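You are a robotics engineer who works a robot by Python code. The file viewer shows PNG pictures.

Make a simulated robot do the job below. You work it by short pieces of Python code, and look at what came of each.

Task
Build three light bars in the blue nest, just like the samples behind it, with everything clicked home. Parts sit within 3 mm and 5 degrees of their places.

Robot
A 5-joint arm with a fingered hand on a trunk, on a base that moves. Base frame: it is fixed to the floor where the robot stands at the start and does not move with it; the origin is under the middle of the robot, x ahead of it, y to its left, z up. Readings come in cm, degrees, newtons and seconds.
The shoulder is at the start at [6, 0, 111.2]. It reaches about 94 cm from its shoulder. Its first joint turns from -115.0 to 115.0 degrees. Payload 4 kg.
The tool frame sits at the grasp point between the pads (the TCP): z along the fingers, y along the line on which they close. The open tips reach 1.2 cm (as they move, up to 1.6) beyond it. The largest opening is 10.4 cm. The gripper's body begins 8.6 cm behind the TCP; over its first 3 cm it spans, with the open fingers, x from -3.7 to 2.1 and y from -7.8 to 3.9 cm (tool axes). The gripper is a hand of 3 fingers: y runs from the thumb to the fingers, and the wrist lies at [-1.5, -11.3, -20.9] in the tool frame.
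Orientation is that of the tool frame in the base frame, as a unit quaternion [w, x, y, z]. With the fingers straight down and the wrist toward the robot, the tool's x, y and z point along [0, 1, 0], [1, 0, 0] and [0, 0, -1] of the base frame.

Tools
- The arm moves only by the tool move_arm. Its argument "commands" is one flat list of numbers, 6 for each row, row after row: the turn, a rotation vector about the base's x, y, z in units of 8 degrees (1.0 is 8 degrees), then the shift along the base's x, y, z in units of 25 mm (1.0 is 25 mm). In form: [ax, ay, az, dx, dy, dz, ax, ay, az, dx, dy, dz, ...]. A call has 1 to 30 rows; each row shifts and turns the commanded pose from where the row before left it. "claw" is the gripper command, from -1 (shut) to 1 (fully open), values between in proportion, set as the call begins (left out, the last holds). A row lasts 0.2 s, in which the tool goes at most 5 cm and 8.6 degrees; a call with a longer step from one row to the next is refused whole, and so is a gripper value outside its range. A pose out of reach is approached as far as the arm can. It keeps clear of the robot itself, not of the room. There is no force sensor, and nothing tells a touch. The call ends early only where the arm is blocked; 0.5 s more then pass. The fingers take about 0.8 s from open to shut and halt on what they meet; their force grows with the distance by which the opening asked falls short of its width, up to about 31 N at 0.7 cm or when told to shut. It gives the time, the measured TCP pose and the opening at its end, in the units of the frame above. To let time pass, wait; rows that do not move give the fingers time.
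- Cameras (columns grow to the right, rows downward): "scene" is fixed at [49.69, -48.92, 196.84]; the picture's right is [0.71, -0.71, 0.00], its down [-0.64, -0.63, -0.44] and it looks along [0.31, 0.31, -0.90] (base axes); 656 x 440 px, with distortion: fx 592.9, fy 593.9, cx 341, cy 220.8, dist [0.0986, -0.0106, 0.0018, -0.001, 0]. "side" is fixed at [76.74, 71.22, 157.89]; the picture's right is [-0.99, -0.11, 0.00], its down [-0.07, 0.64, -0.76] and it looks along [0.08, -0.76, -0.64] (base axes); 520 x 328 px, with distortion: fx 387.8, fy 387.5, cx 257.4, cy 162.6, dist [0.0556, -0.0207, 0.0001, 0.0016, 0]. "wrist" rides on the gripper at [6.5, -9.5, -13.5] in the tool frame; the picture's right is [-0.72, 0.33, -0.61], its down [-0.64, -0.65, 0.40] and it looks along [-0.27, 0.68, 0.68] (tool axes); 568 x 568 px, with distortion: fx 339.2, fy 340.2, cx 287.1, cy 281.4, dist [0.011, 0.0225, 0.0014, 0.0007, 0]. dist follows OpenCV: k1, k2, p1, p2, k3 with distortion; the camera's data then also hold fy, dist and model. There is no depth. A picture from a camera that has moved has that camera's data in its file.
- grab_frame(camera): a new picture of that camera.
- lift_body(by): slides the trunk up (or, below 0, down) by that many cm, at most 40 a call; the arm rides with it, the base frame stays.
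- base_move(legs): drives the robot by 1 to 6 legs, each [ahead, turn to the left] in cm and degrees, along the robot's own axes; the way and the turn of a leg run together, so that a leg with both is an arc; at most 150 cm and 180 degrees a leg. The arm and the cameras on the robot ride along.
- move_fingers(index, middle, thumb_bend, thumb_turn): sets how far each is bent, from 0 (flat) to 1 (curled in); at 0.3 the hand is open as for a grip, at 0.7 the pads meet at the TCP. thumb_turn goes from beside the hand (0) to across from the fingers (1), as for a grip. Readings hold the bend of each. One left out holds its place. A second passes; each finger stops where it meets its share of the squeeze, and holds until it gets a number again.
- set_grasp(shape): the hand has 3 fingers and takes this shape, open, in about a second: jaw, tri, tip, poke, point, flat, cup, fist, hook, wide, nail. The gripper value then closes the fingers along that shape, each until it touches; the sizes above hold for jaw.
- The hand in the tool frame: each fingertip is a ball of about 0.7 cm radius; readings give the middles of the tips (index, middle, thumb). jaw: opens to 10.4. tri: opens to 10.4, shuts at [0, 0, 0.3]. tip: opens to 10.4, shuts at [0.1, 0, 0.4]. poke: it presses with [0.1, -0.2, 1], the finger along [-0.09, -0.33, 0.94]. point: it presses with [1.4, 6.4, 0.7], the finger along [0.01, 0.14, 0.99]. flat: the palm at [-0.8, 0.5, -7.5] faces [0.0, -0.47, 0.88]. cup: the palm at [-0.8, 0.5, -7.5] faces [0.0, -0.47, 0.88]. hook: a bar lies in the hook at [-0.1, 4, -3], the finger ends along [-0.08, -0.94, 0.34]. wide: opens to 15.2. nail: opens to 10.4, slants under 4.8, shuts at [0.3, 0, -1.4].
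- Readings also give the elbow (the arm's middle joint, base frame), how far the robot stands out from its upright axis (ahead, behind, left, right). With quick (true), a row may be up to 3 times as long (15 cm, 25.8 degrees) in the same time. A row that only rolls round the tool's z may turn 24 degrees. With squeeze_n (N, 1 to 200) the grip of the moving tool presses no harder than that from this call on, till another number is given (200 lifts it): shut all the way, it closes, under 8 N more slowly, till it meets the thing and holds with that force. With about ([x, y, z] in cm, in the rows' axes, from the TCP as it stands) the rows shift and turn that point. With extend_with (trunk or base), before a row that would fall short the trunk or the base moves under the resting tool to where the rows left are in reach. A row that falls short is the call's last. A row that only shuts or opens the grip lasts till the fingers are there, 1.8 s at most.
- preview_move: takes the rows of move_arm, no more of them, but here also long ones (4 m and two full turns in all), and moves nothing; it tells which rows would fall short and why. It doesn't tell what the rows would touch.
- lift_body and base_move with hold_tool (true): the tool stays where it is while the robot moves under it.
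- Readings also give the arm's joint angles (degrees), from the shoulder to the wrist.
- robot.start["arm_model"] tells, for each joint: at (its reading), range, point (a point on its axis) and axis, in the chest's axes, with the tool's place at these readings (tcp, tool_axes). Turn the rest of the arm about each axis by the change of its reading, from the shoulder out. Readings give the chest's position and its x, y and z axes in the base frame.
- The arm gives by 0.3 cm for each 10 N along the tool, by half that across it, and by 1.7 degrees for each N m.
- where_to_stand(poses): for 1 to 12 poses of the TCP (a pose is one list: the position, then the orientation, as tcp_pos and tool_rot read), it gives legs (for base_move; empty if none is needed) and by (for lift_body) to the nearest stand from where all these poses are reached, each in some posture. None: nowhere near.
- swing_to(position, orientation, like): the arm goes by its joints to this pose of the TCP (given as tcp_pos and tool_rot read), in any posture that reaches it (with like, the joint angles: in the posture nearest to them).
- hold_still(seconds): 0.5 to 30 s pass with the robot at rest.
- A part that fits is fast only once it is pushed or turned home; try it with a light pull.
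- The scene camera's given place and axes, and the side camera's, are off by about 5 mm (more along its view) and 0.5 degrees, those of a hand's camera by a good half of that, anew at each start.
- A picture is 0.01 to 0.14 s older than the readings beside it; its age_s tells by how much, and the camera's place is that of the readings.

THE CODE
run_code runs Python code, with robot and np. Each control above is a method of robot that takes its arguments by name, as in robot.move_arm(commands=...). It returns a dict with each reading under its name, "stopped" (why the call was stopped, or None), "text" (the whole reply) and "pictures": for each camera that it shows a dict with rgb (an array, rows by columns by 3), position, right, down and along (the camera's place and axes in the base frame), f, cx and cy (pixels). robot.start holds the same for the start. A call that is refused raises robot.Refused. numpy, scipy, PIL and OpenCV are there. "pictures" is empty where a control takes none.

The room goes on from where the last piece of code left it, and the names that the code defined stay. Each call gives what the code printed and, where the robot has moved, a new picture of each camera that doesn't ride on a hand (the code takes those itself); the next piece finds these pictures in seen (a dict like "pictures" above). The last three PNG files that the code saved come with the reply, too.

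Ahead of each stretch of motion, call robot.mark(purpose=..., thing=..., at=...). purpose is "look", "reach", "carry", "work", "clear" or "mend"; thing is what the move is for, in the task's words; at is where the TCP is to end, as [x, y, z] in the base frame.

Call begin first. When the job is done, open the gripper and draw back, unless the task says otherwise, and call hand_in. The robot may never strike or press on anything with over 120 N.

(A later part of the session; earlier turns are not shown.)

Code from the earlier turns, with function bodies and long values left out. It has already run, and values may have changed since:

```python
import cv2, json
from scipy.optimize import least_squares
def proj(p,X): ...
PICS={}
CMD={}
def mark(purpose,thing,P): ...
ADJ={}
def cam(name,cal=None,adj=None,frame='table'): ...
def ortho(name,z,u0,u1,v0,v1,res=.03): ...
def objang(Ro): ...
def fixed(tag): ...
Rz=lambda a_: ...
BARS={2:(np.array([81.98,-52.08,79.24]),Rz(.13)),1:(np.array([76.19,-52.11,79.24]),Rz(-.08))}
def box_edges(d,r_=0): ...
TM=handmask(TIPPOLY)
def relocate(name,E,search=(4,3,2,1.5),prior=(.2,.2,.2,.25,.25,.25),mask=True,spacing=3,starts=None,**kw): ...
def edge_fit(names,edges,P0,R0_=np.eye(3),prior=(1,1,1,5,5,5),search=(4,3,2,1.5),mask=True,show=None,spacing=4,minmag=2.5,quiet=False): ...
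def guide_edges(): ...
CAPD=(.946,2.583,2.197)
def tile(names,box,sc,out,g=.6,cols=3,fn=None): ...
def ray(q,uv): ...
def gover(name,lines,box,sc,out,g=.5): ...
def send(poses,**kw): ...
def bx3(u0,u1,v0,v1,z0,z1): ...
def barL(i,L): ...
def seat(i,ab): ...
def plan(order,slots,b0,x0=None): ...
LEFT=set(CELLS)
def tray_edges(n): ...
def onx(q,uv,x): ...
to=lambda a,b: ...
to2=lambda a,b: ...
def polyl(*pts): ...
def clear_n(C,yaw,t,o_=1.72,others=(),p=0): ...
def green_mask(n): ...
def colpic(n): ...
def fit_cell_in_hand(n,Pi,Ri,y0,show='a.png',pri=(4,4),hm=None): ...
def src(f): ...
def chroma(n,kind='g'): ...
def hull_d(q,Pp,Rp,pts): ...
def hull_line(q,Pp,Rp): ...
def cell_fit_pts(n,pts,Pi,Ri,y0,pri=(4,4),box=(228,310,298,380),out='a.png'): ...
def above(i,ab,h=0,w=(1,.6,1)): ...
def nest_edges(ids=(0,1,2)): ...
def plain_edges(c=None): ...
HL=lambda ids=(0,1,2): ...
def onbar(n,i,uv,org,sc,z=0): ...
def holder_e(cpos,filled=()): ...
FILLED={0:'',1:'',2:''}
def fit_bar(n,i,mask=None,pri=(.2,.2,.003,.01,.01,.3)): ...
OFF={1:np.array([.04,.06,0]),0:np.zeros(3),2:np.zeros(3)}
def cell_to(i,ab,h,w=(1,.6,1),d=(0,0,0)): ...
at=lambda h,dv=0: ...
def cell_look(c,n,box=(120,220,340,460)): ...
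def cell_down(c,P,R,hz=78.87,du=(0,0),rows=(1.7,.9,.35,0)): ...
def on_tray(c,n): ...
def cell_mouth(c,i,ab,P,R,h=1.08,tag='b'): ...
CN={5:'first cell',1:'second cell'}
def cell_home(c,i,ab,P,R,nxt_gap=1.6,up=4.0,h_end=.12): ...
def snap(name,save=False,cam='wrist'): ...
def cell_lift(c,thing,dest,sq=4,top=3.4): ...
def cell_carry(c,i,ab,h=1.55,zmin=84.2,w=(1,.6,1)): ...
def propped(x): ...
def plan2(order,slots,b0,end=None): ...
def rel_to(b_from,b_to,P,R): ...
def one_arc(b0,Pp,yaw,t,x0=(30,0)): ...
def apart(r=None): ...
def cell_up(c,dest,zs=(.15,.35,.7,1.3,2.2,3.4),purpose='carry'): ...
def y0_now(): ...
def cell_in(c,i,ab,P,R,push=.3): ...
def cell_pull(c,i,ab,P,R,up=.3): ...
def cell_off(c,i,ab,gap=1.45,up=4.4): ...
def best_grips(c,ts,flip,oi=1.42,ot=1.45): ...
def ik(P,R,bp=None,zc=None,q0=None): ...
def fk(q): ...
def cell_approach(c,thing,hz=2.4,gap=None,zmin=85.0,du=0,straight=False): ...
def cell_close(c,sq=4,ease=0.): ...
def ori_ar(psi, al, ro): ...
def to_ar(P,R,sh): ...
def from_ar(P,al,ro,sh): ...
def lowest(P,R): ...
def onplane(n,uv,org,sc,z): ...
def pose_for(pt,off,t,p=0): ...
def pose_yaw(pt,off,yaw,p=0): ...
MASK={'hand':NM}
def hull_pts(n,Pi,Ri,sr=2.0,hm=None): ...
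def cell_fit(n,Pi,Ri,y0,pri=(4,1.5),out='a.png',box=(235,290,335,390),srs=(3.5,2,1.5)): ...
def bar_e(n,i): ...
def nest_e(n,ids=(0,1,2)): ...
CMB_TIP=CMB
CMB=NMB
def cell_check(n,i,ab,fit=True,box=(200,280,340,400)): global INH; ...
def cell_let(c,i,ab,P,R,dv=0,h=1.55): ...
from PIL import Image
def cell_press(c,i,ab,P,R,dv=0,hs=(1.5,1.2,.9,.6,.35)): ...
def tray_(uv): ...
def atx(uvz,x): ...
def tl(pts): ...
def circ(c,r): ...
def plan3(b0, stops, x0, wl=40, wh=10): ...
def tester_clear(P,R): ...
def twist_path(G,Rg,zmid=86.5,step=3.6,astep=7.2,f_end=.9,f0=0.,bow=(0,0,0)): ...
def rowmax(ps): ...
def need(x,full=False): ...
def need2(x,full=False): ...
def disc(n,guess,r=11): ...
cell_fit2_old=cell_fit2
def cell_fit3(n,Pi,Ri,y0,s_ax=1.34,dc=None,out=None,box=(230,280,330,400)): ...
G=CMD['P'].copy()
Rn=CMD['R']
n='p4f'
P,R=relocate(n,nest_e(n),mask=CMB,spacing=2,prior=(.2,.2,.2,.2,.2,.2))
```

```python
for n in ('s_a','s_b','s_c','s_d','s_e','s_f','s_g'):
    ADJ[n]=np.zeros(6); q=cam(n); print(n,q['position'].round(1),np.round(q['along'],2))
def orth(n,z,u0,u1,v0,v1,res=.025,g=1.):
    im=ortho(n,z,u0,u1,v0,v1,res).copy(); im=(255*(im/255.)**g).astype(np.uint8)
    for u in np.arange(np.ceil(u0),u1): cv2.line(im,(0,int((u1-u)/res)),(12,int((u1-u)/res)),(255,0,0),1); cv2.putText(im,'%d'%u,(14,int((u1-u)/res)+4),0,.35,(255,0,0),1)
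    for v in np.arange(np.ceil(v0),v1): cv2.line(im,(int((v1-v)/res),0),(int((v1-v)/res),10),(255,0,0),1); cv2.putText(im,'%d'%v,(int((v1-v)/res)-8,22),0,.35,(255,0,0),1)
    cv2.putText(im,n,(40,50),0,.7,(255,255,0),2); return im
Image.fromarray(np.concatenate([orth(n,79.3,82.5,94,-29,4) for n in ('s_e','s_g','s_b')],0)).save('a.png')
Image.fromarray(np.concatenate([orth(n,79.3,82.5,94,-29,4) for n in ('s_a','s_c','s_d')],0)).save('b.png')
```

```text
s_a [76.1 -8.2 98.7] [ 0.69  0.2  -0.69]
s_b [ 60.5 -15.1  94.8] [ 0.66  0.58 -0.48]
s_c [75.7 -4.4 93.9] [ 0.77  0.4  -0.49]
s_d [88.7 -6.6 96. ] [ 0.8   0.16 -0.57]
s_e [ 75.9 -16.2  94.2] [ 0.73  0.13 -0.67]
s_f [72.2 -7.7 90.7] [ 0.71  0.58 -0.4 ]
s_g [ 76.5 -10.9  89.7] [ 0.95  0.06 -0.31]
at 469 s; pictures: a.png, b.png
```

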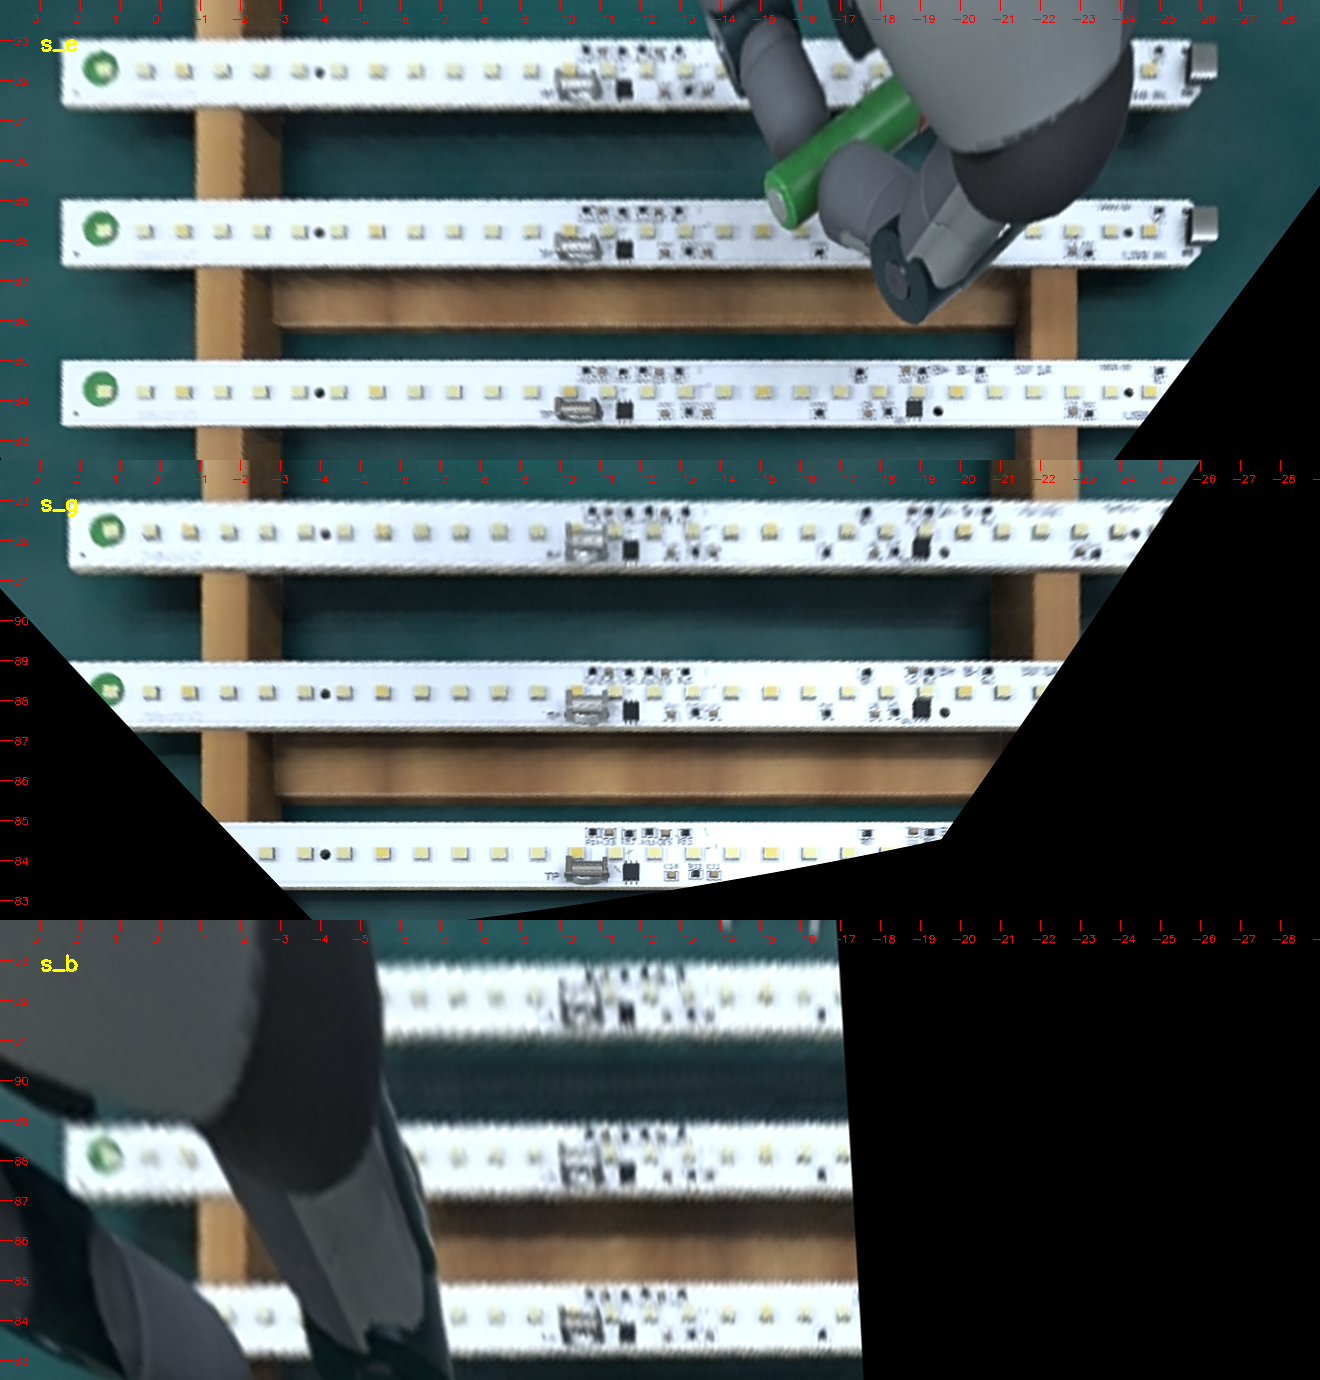

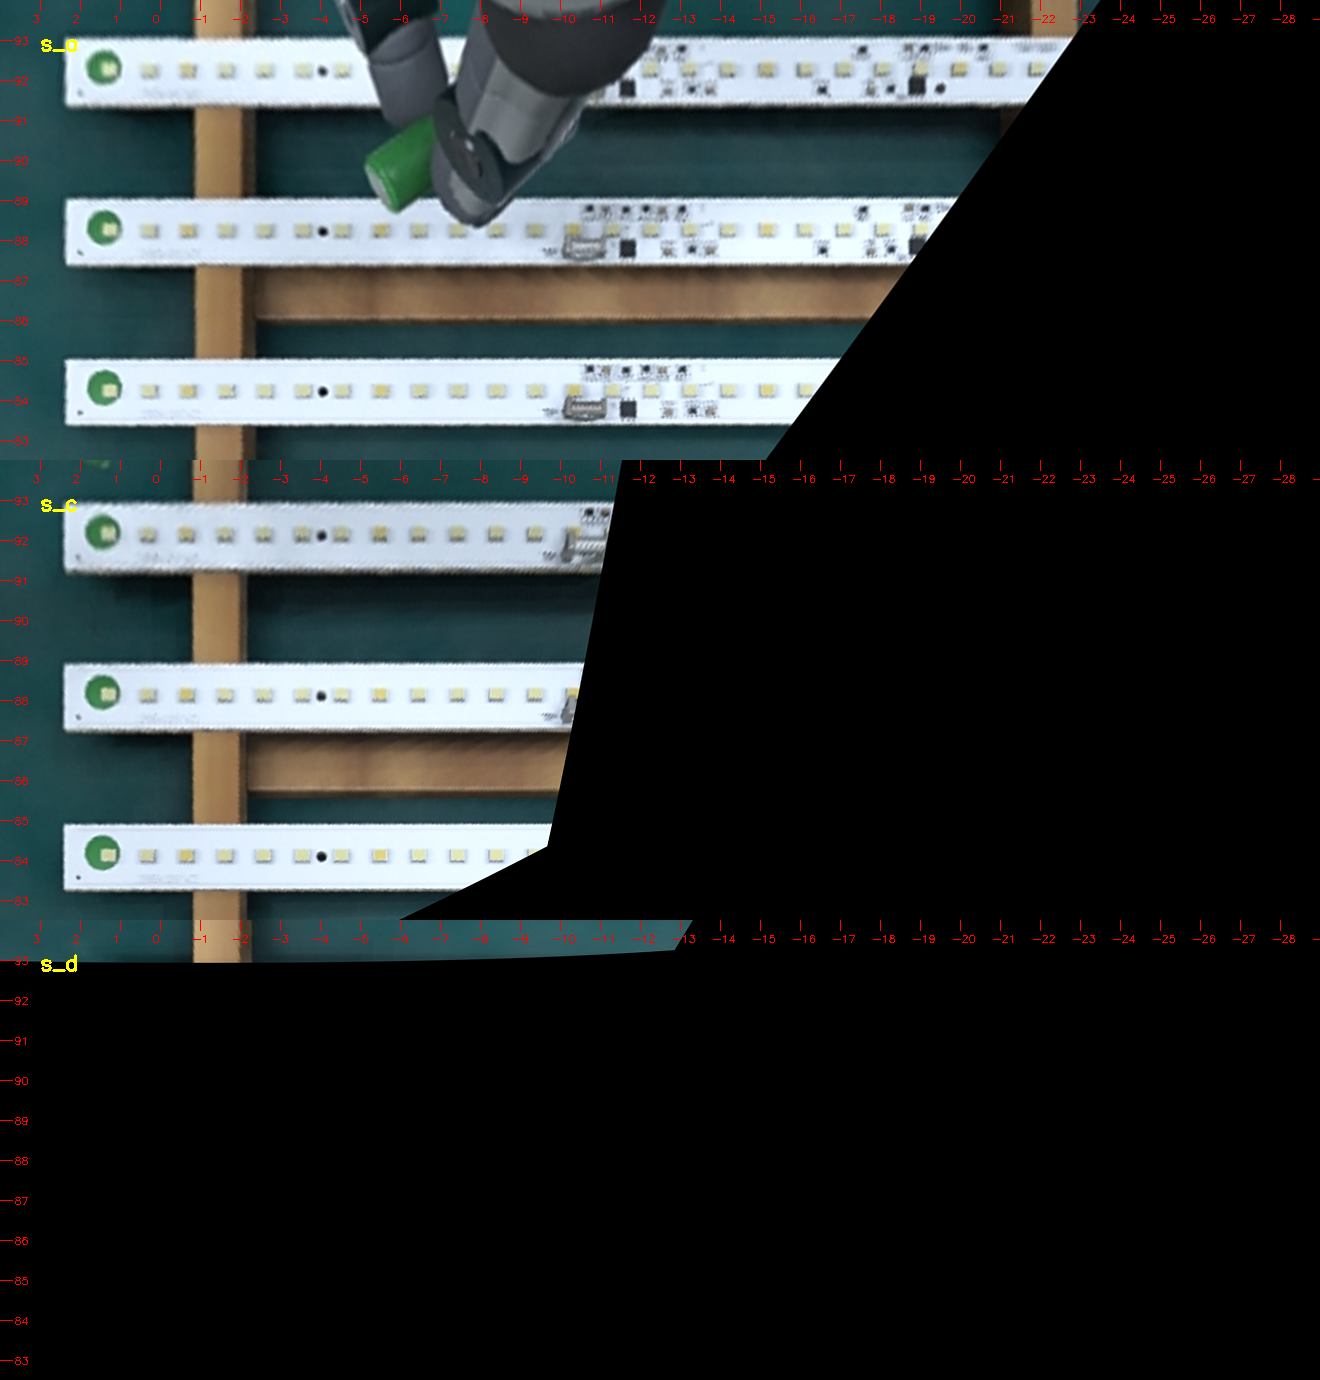

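```python
tile(['s_e'],(305,455,390,545),12,'a.png',cols=1,g=1.2)
tile(['p4a'],(0,30,240,440),3,'b.png',cols=1,g=.7)
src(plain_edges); print(CAPD); print([k for k in PICS.keys()])
```

```text
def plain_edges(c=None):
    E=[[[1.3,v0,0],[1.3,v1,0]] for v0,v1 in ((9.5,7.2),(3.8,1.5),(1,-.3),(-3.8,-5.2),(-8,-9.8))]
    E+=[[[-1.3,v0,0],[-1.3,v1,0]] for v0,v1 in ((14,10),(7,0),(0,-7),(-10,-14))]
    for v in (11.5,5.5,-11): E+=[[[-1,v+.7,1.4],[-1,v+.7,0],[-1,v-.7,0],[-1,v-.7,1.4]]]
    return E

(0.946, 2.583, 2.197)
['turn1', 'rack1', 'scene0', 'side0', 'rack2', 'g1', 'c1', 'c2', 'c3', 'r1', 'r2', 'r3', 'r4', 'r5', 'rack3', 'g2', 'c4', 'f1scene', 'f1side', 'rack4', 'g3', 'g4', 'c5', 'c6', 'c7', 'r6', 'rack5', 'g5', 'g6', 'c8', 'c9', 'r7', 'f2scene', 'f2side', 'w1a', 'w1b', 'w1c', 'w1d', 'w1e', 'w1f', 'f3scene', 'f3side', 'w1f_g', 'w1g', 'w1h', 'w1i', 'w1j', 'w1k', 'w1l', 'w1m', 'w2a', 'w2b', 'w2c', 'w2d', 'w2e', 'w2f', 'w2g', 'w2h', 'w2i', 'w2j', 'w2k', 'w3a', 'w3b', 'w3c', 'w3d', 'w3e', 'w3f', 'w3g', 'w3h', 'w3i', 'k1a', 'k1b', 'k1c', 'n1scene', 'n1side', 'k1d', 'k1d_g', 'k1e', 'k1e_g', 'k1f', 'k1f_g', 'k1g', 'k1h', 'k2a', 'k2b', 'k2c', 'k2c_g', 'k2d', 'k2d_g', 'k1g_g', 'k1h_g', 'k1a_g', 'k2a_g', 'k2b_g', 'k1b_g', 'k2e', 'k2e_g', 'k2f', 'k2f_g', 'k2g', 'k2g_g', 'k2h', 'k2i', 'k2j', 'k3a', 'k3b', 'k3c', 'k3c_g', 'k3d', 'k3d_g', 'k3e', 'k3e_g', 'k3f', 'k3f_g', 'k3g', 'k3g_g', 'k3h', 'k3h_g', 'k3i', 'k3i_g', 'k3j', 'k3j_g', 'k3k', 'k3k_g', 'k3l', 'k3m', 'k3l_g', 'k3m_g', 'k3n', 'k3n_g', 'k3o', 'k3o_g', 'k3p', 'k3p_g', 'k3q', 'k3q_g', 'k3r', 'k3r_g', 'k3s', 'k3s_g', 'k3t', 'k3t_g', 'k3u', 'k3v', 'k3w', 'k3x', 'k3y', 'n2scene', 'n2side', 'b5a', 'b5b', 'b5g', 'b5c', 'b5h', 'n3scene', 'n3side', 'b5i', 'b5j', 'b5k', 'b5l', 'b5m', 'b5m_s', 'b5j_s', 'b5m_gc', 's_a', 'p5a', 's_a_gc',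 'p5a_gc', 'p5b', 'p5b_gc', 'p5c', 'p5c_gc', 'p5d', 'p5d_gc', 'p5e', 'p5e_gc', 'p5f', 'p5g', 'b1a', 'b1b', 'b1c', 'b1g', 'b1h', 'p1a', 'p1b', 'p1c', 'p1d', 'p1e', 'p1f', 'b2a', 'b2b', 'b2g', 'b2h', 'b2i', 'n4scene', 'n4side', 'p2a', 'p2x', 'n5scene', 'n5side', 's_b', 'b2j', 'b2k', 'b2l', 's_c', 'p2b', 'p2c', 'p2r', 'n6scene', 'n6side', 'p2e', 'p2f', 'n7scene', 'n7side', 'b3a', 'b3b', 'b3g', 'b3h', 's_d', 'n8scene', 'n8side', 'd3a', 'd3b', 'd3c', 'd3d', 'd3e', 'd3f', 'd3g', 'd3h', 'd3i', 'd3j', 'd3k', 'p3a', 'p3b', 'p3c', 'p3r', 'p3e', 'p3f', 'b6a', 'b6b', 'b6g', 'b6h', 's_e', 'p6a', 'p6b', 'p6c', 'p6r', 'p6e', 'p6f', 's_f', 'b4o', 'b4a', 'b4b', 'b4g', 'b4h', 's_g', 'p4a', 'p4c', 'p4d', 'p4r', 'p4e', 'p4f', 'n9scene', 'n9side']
at 469 s; pictures: a.png, b.png
```

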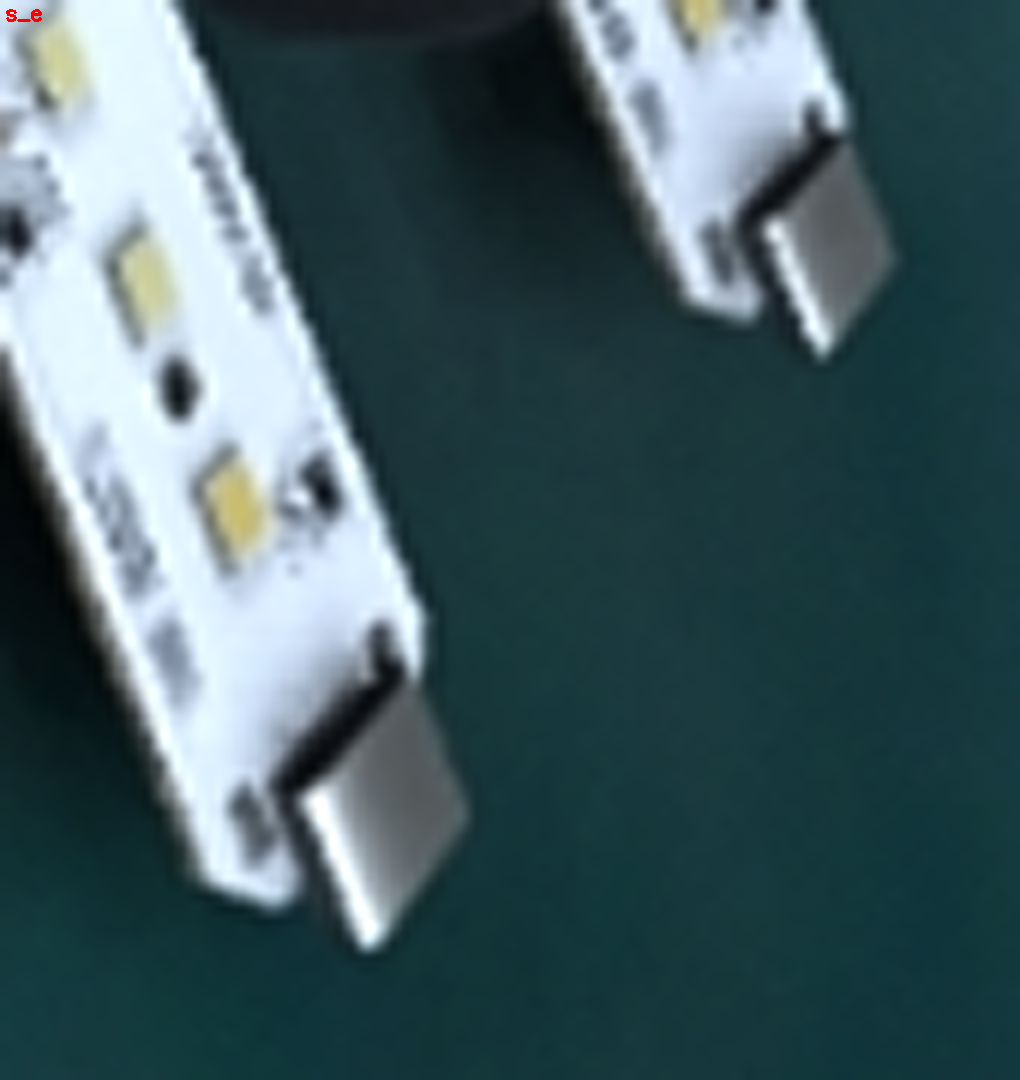

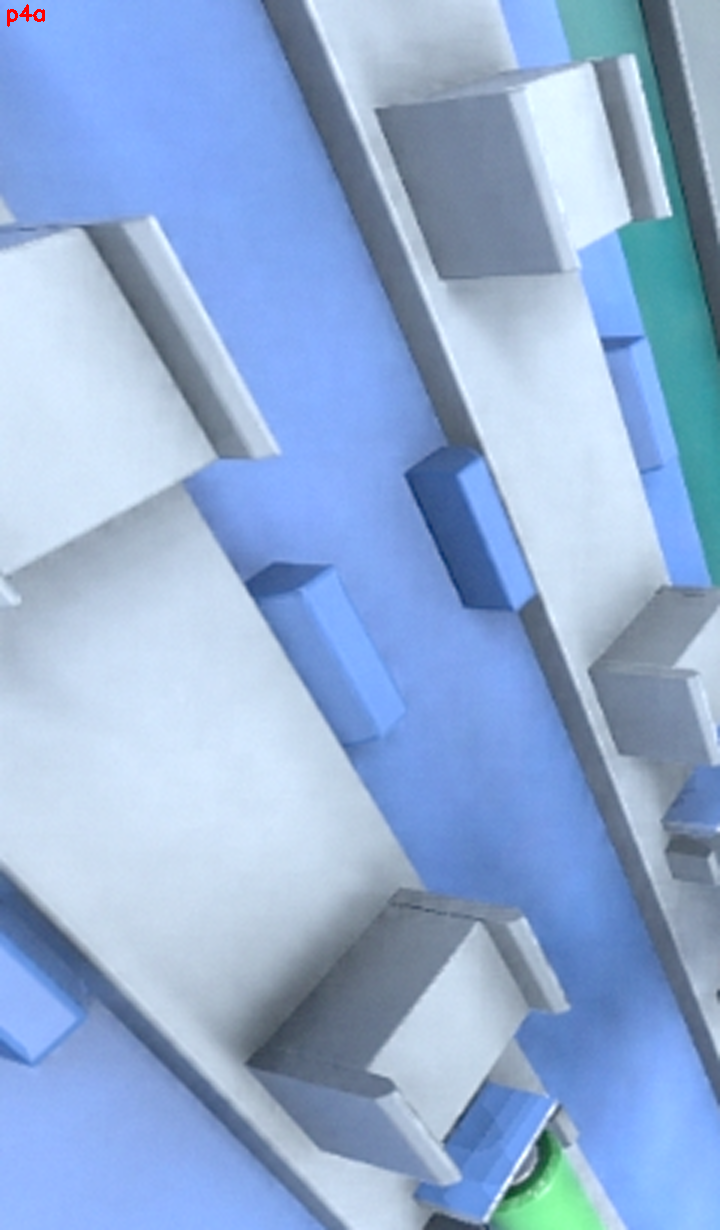

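```python
def onv(n,uv,org,sc,i,v):
    q=cam(n); d=BARS[i][1].T@ray(q,(np.array(uv)+.5)/sc-.5+org); c=BARS[i][1].T@(q['position']-BARS[i][0]); return (c+d*(v-c[1])/d[1]).round(2)
def onu(n,uv,org,sc,i,u):
    q=cam(n); d=BARS[i][1].T@ray(q,(np.array(uv)+.5)/sc-.5+org); c=BARS[i][1].T@(q['position']-BARS[i][0]); return (c+d*(u-c[0])/d[0]).round(2)
def onz(n,uv,org,sc,i,z):
    q=cam(n); d=BARS[i][1].T@ray(q,(np.array(uv)+.5)/sc-.5+org); c=BARS[i][1].T@(q['position']-BARS[i][0]); return (c+d*(z-c[2])/d[2]).round(2)
tile(['p4a'],(75,315,200,435),9,'a.png',cols=1,g=.9)
tile(['p4f'],(180,490,275,568),12,'b.png',cols=1,g=.6)
tile(['p4f'],(232,410,300,490),13,'c.png',cols=1,g=.6)
```

```text
at 469 s; pictures: a.png, b.png, c.png
```

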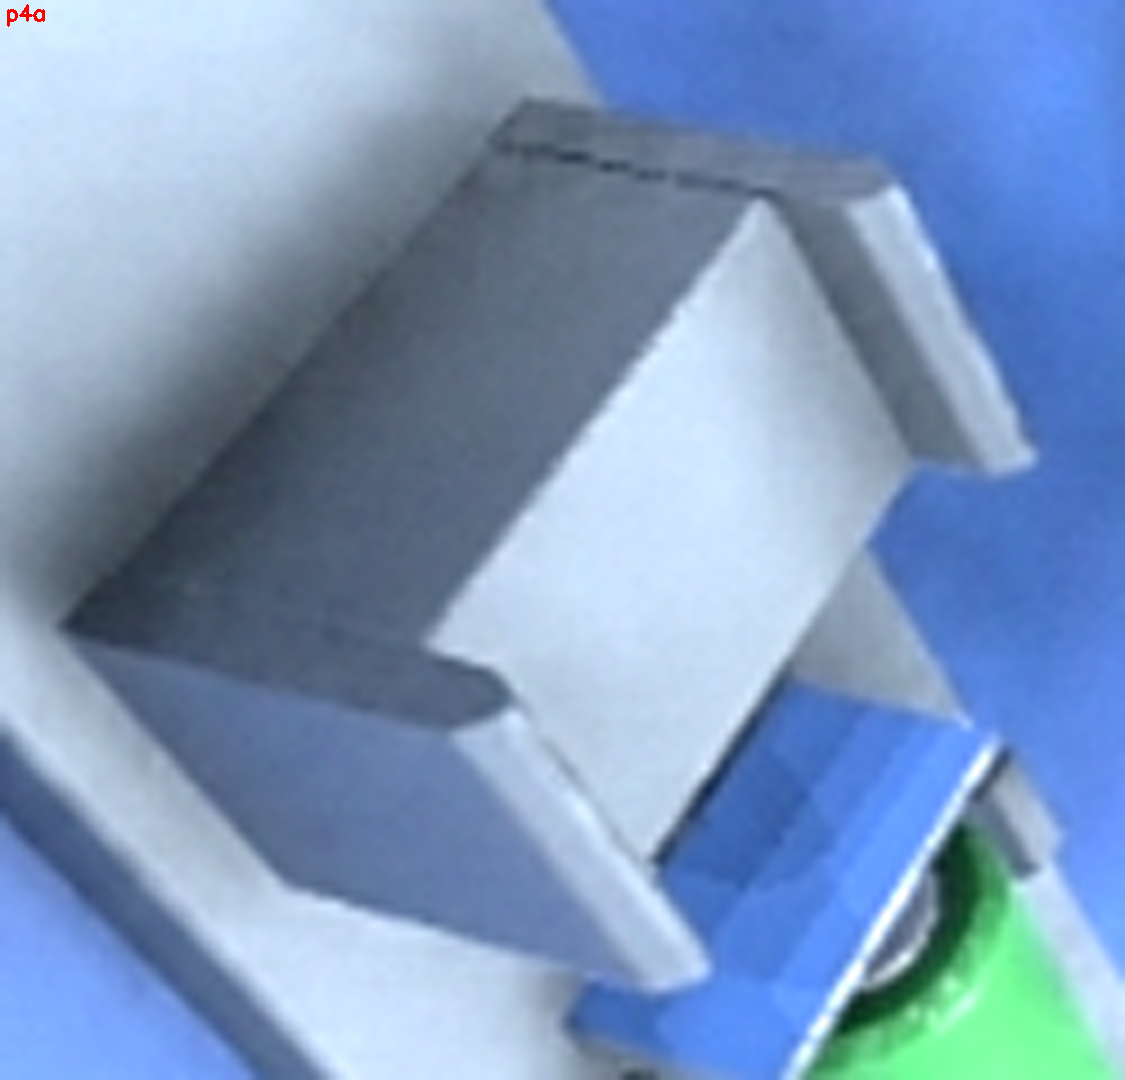

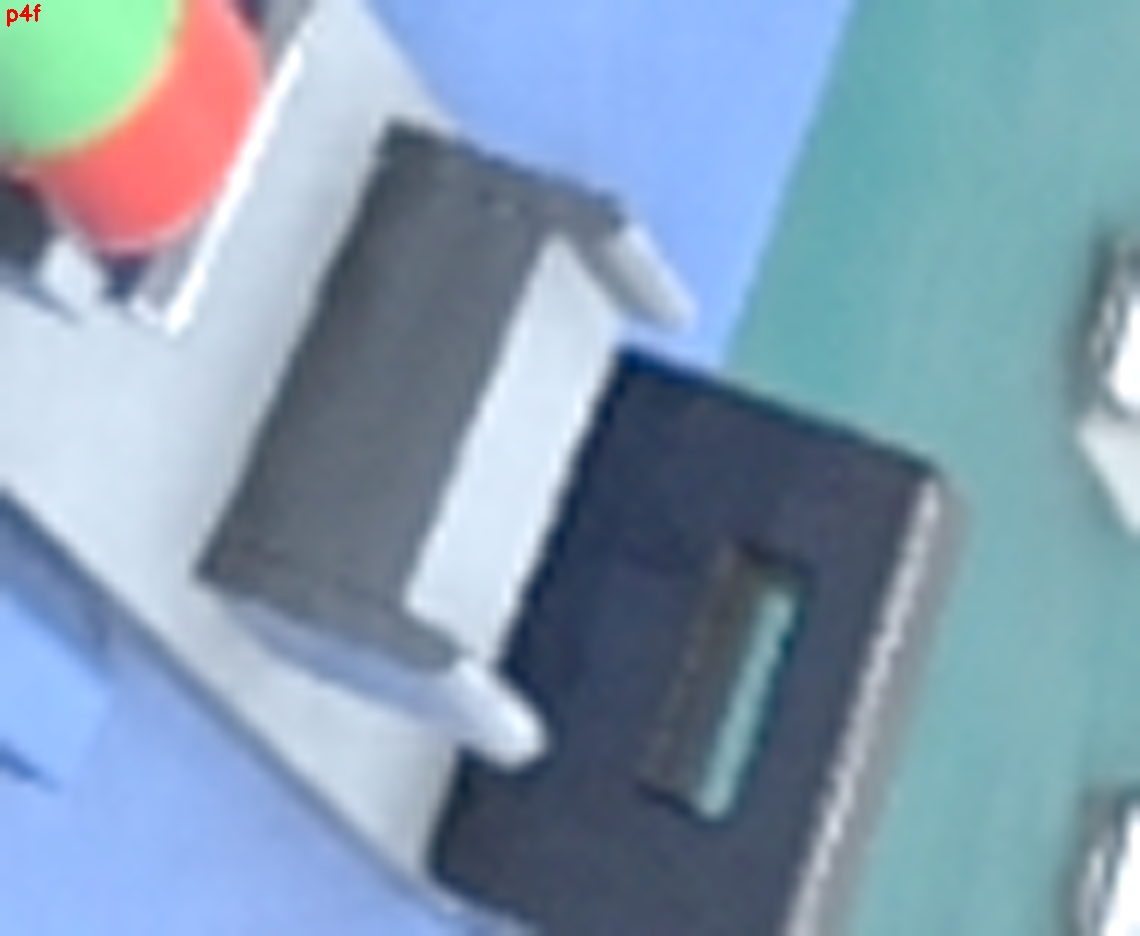

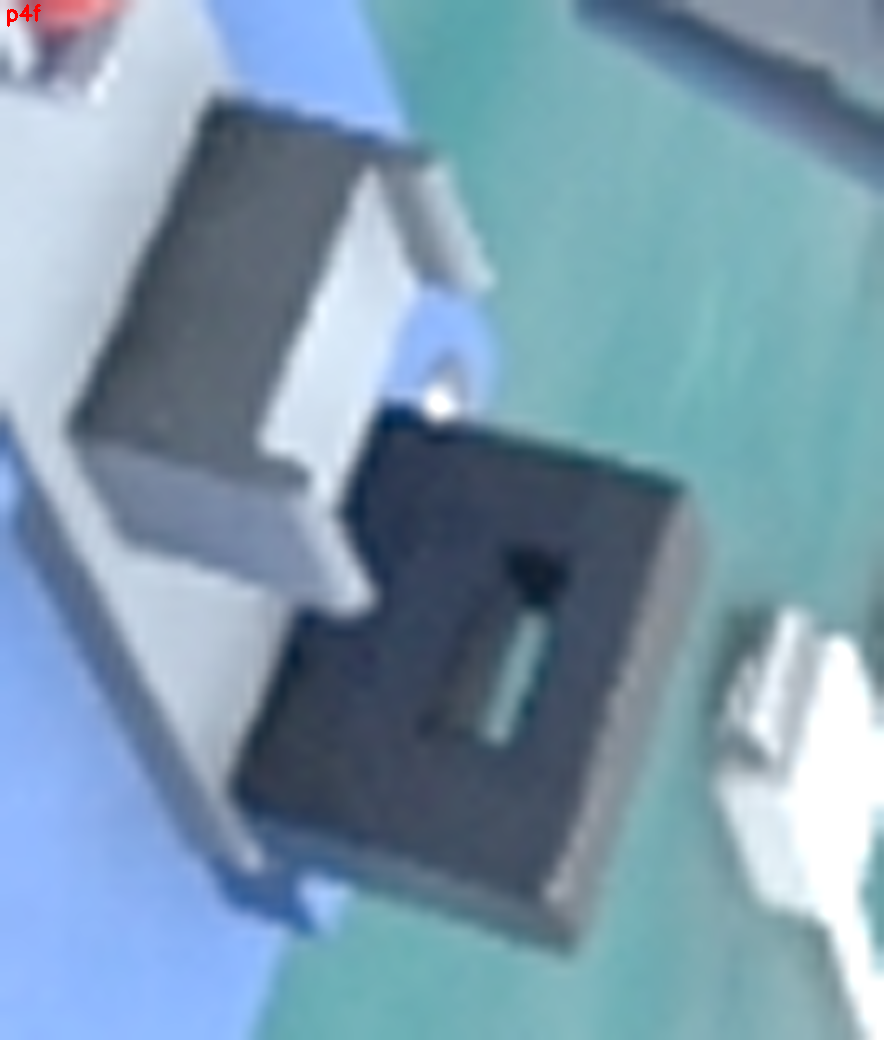

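```python
o=(75,315)
print('base corners',onz('p4a',(60,627),o,9,1,0),onz('p4a',(527,98),o,9,1,0),onz('p4a',(290,885),o,9,1,0),onz('p4a',(490,147),o,9,1,0))
v_=onz('p4a',(60,627),o,9,1,0)[1]
for nm,uv in dict(flat_near=(425,645),flat_far=(765,195),nearwall_in=(492,670),near_ridge=(512,708),near_out=(450,735),far_in=(845,205),far_ridge=(897,185),far_out=(878,160)).items(): print(nm,onv('p4a',uv,o,9,1,v_))
o=(180,490); print('pad3',onz('p4f',(197,573),o,12,1,0),onz('p4f',(390,120),o,12,1,0),'cap base',onz('p4f',(432,865),o,12,1,0))
for v_ in (-14.45,):
  for nm,uv in dict(cap_base=(432,865),cap_topfar=(930,470),s1=(735,535),s2=(815,572),s3=(720,825),s4=(640,785)).items(): print(nm,onv('p4f',uv,o,12,1,v_))
o=(232,410); print('pad3',onz('p4f',(68,435),o,13,2,0),onz('p4f',(215,95),o,13,2,0),'cap base',onz('p4f',(232,795),o,13,2,0))
for nm,uv in dict(cap_base=(232,795),cap_topfar=(685,485),cap_topnear=(545,900),s1=(508,545),s2=(572,562),s3=(497,752),s4=(418,730)).items(): print(nm,onv('p4f',uv,o,13,2,-14.45))
o=(305,455)
for nm,uv,z in [('chamfer a',(205,865),79.31),('chamfer b',(285,895),79.31),('chamfer far',(425,615),79.31),('usb top near back',(300,795),79.63),('usb top far back',(408,680),79.63),('usb top near end',(372,950),79.63),('usb top far end',(472,810),79.63),('hole',(180,388),79.31)]: print(nm,onplane('s_e',uv,o,12,z).round(2))
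```

```text
base corners [-1.01  6.25 -0.  ] [1.07 6.26 0.  ] [-1.02  4.84  0.  ] [ 0.86  6.24 -0.  ]
flat_near [-0.81  6.25  1.16]
flat_far [0.87 6.25 1.13]
nearwall_in [-0.83  6.25  1.41]
near_ridge [-0.91  6.25  1.56]
near_out [-1.03  6.25  1.43]
far_in [0.89 6.25 1.42]
far_ridge [1.   6.25 1.55]
far_out [1.08 6.25 1.42]
pad3 [ -1.02 -10.51   0.  ] [  1.03 -10.49   0.  ] cap base [ -1.21 -15.07   0.  ]
cap_base [ -1.28 -14.45   0.24]
cap_topfar [  1.16 -14.45   2.29]
s1 [  0.55 -14.45   1.29]
s2 [  0.53 -14.45   1.82]
s3 [ -0.65 -14.45   1.76]
s4 [ -0.63 -14.45   1.24]
pad3 [ -1.   -10.59   0.  ] [  1.09 -10.59  -0.  ] cap base [ -1.15 -15.01   0.  ]
cap_base [ -1.32 -14.45   0.22]
cap_topfar [  1.15 -14.45   2.35]
cap_topnear [ -1.35 -14.45   2.32]
s1 [  0.51 -14.45   1.37]
s2 [  0.52 -14.45   1.81]
s3 [ -0.66 -14.45   1.74]
s4 [ -0.67 -14.45   1.21]
chamfer a [ 87.39 -25.63  79.31]
chamfer b [ 87.72 -25.98  79.31]
chamfer far [ 89.02 -25.68  79.31]
usb top near back [ 87.73 -25.55  79.63]
usb top far back [ 88.51 -25.6   79.63]
usb top near end [ 87.78 -26.2   79.63]
usb top far end [ 88.57 -26.18  79.63]
hole [ 88.19 -24.19  79.31]
at 469 s; pictures: none, as the robot has not moved
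```

```python
def capL(i,s,v=14.9,th=.9,h=2.15,w=1.25): return barL(i,bx3(-w,w,s*v-th/2,s*v+th/2,0,h))
def zoom_at(items,out,half=28,sc=7,cols=4,g=.6):
    ims=[]
    for n,X,L in items:
        q=cam(n); c=proj(q,X)[0]; x0,y0=int(np.clip(c[0]-half,0,q['rgb'].shape[1]-2*half)),int(np.clip(c[1]-half,0,q['rgb'].shape[0]-2*half))
        im=q['rgb'][y0:y0+2*half,x0:x0+2*half].astype(float)/255; im=np.clip((im/np.percentile(im,98))**g,0,1); c_=cv2.resize((im*255).astype(np.uint8),None,fx=sc,fy=sc,interpolation=cv2.INTER_CUBIC)
        for l in L:
            l=np.array(l,float); l=np.concatenate([np.linspace(a_,b_,8) for a_,b_ in zip(l[:-1],l[1:])]); uv=((proj(q,l)-[x0,y0]+.5)*sc-.5); cv2.polylines(c_,[np.round(uv*16).astype(np.int32)],False,(255,255,0),1,cv2.LINE_AA,4)
        cv2.putText(c_,n,(5,20),0,.7,(255,0,0),2); ims.append(c_)
    while len(ims)%cols: ims.append(np.zeros_like(ims[0]))
    Image.fromarray(np.concatenate([np.concatenate(ims[i:i+cols],1) for i in range(0,len(ims),cols)],0)).save(out)
cands=[n for n in ADJ if n in PICS and PICS[n]['cam']=='wrist' and '_' not in n and n[0] in 'pkw']
res=[]
for n in cands:
    q=cam(n)
    for i in range(3):
        for s in (-1,1):
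            X=BARS[i][0]+[0,s*14.45,1]; d=X-q['position']; 
            if d@q['along']<3: continue
            uv=proj(q,X)[0]
            if 25<uv[0]<543 and 25<uv[1]<543 and not (CMB|TM)[int(uv[1])-15:int(uv[1])+15,int(uv[0])-15:int(uv[0])+15].any() and n[0]=='p': res.append((n,i,s,round(np.linalg.norm(d),1),round(np.degrees(np.arctan2(d[1],-d[2])))))
print(res)
```

```text
[('p1a', 1, -1, np.float64(27.3), -53), ('p1a', 2, 1, np.float64(23.5), 29), ('p1b', 1, -1, np.float64(27.5), -53), ('p1b', 2, 1, np.float64(23.4), 28), ('p1c', 2, 1, np.float64(22.6), 31), ('p1d', 2, 1, np.float64(23.1), 29), ('p1e', 2, 1, np.float64(22.5), 31), ('p1f', 1, -1, np.float64(29.0), -48), ('p1f', 2, 1, np.float64(25.2), 25), ('p2f', 1, -1, np.float64(25.8), -52), ('p3a', 0, 1, np.float64(27.7), 57), ('p3b', 0, 1, np.float64(26.6), 60), ('p3r', 0, 1, np.float64(26.2), 59), ('p3e', 0, 1, np.float64(25.8), 60), ('p6f', 2, 1, np.float64(29.1), 35), ('p4a', 2, -1, np.float64(30.0), -76), ('p4f', 1, -1, np.float64(30.2), -70), ('p4f', 2, -1, np.float64(31.5), -70)]
at 469 s; pictures: none, as the robot has not moved
```

```python
it=[('p1a',1,-1),('p1f',1,-1),('p2f',1,-1),('p4f',2,-1),('p1a',2,1),('p1f',2,1),('p3r',0,1),('p6f',2,1)]
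zoom_at([(n,BARS[i][0]+[0,s*14,1],capL(i,s)+barL(i,bx3(-1.04,1.04,(11.5 if s>0 else -11)-.7,(11.5 if s>0 else -11)+.7,0,1.15))) for n,i,s in it],'a.png',half=42,sc=4)
```

```text
at 469 s; pictures: a.png
```

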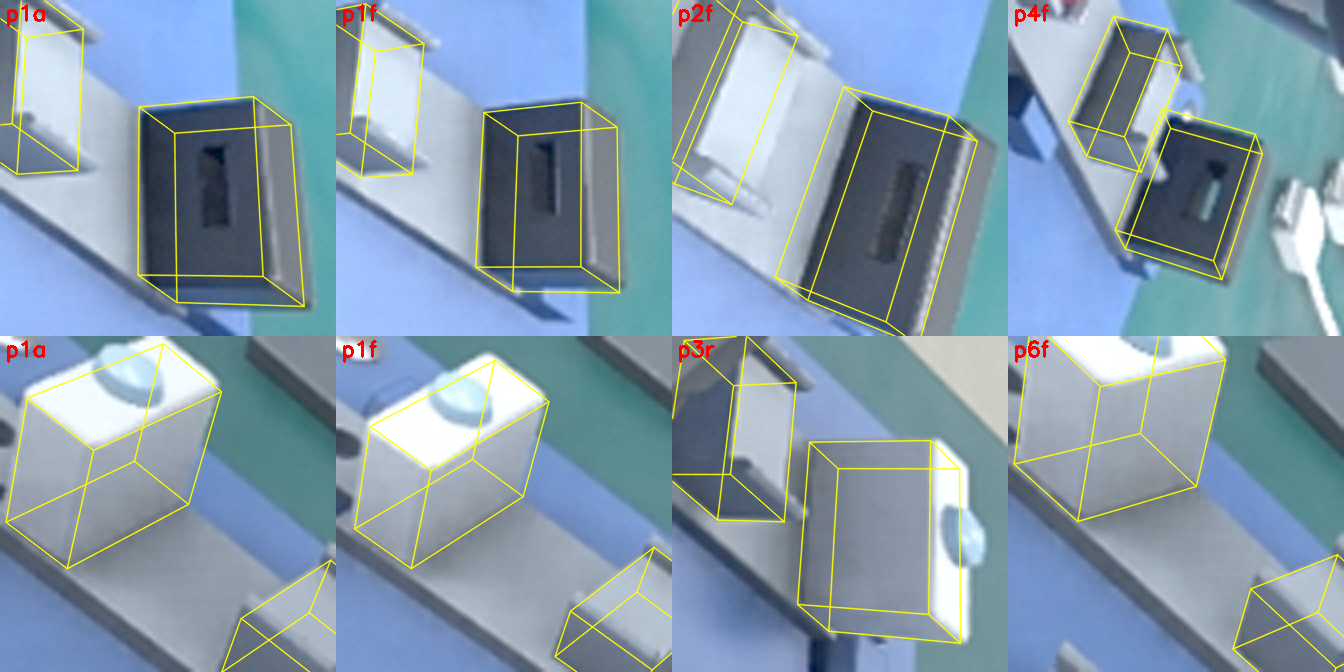

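```python
SM={'L':28.42,'W':1.6,'th':.16,'y0':13.17,'pitch':.9685,'zl':.06,'xl':0.}
def rect(n,Pp,Rp,x0,x1,y0,y1,z=0,res=.02):
    X,Y=np.meshgrid(np.arange(x0,x1+1e-9,res),np.arange(y0,y1+1e-9,res),indexing='ij'); q=cam(n); W=Pp+np.c_[X.ravel(),Y.ravel(),np.full(X.size,z)]@Rp.T
    uv=proj(q,W).reshape(X.shape+(2,)).astype(np.float32); return cv2.remap(q['rgb'].astype(np.float32),uv[...,0],uv[...,1],cv2.INTER_CUBIC),X,Y
def vis(n,W,hm,m=5):
    q=cam(n); uv=proj(q,W)[0]; d=np.array(W)-q['position']
    if d@q['along']<.55*np.linalg.norm(d) or not(m<uv[0]<567-m and m<uv[1]<567-m): return False
    return hm is None or not hm[int(uv[1])-m:int(uv[1])+m+1,int(uv[0])-m:int(uv[0])+m+1].any()
def led_pts(n,Pp,Rp,hm,sr=.2):
    out=[]
    for k in range(28):
        if k in (0,12,13): continue
        y=SM['y0']-k*SM['pitch']; X0=np.array([SM['xl'],y,SM['zl']])
        if not vis(n,Pp+Rp@X0,hm): continue
        im,X,Y=rect(n,Pp,Rp,-.3-sr,.3+sr,y-.28-sr,y+.28+sr,SM['zl'],.025); lum=np.percentile(im[...,1],90); s=(.5*(im[...,0]+im[...,1])-im[...,2])/lum
        white=im[...,1]>.85*lum; s=np.clip(s-np.median(s[white]),0,None)*(im[...,1]>.45*lum); c=X0[:2].copy()
        for _ in range(5):
            w=s**2*np.exp(-.5*(((X-c[0])/.2)**4+((Y-c[1])/.24)**4)); 
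            if w.sum()<1e-6: break
            c=np.array([(w*X).sum(),(w*Y).sum()])/w.sum()
        if w.max()>.07**2 and np.abs(c-X0[:2]).max()<sr+.05: out.append((k,proj(cam(n),Pp+Rp@np.r_[c,SM['zl']])[0]))
    return out
def strip_e(c):
    L,W,t=SM['L']/2,SM['W']/2,SM['th']; E=[]
    for s in (-1,1): 
        z=-t if c[0]*s>W else 0     # outline: lower edge on the side that faces the camera
        E.append([[s*W,L-.1,z*SM.get('low',0)],[s*W,-L+.5,z*SM.get('low',0)]])
    E+=[[[-W+.1,L,0],[W-.1,L,0]]]*3
    return [np.array(l,float) for l in E]
SP={k:(np.array([84.2+4*k,-11.77,79.31]),np.eye(3)) for k in range(3)}
NS=['s_e','s_a','s_c','s_g']; HMS={'s_e':CMB|cv2.dilate(MASK['hand'],np.ones((15,15),np.uint8)),'s_a':CMB_TIP|TM,'s_c':CMB_TIP|TM,'s_g':CMB}
for n in NS: ADJ[n]=np.zeros(6)
for it in range(3):
    D=[(n,k,led_pts(n,*SP[k],HMS[n])) for n in NS for k in range(3)]
    def f(x):
        adj={n:x[12+6*i:18+6*i] for i,n in enumerate(NS)}; r=[]
        for n,k,pts in D:
            if not pts: continue
            q=cam(n,adj=adj); ks=np.array([p[0] for p in pts]); X=np.c_[0*ks,SM['y0']-ks*x[9],0*ks+SM['zl']]@Rz(x[6+k]).T+[x[k],x[3+k],x[10]]
            r.append((proj(q,X)-np.array([p[1] for p in pts])).ravel()/.3)
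        return np.r_[np.concatenate(r),np.concatenate([a/[.08,.08,.06,.2,.2,.15] for a in adj.values()]),x[11]]
    x=np.r_[[SP[k][0][0] for k in range(3)],[SP[k][0][1] for k in range(3)],0,0,0,SM['pitch'],79.31,0,np.concatenate([ADJ[n] for n in NS])]
    o=least_squares(f,x,loss='soft_l1'); x=o.x; SM['pitch']=x[9]
    for k in range(3): SP[k]=(np.array([x[k],x[3+k],x[10]]),Rz(x[6+k]))
    for i,n in enumerate(NS): ADJ[n]=x[12+6*i:18+6*i]
    print(x[:11].round(4).tolist(),[len(d[2]) for d in D],np.median(np.abs(o.fun[:-25]))*.3)
print({n:ADJ[n] for n in NS})
rows=[]
for n,k in (('s_e',0),('s_e',1),('s_a',0),('s_c',0),('s_g',1)):
    im,X,Y=rect(n,*SP[k],-1.2,1.2,-15.2,15.2,0,.022); im=np.clip(im,0,255).astype(np.uint8)[::-1,::-1].copy()
    for xx in (-.8,.8): cv2.line(im,(0,int(round((1.2-xx)/.022))),(im.shape[1],int(round((1.2-xx)/.022))),(255,0,0),1)
    for yy in (-14.21,14.21): cv2.line(im,(int(round((15.2-yy)/.022)),0),(int(round((15.2-yy)/.022)),200),(255,0,0),1)
    rows.append(im)
Image.fromarray(np.concatenate(rows,0)).save('a.png')
```

```text
[84.1534, 88.1573, 92.159, -11.9485, -11.9446, -11.9397, 0.0318, 0.044, 0.03, 0.9618, 79.3384] [25, 16, 12, 16, 12, 14, 10, 11, 10, 14, 22, 24] 0.03917800026439977
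[84.1531, 88.1561, 92.1589, -11.9483, -11.9442, -11.9391, 0.028, 0.033, 0.0266, 0.9618, 79.3388] [25, 15, 12, 16, 12, 14, 10, 11, 10, 14, 21, 24] 0.034809187145768306
[84.1531, 88.1561, 92.1588, -11.9483, -11.9442, -11.9391, 0.0281, 0.033, 0.0264, 0.9618, 79.3388] [25, 15, 12, 16, 12, 14, 10, 11, 10, 14, 21, 24] 0.03580313590944684
{'s_e': array([-0.02, -0.05,  0.  , -0.05, -0.05, -0.  ]), 's_a': array([-0.07,  0.01,  0.  , -0.  , -0.09, -0.04]), 's_c': array([ 0.07, -0.04, -0.01,  0.12, -0.18,  0.03]), 's_g': array([ 0.02,  0.09,  0.01,  0.03, -0.17,  0.02])}
at 469 s; pictures: a.png
```

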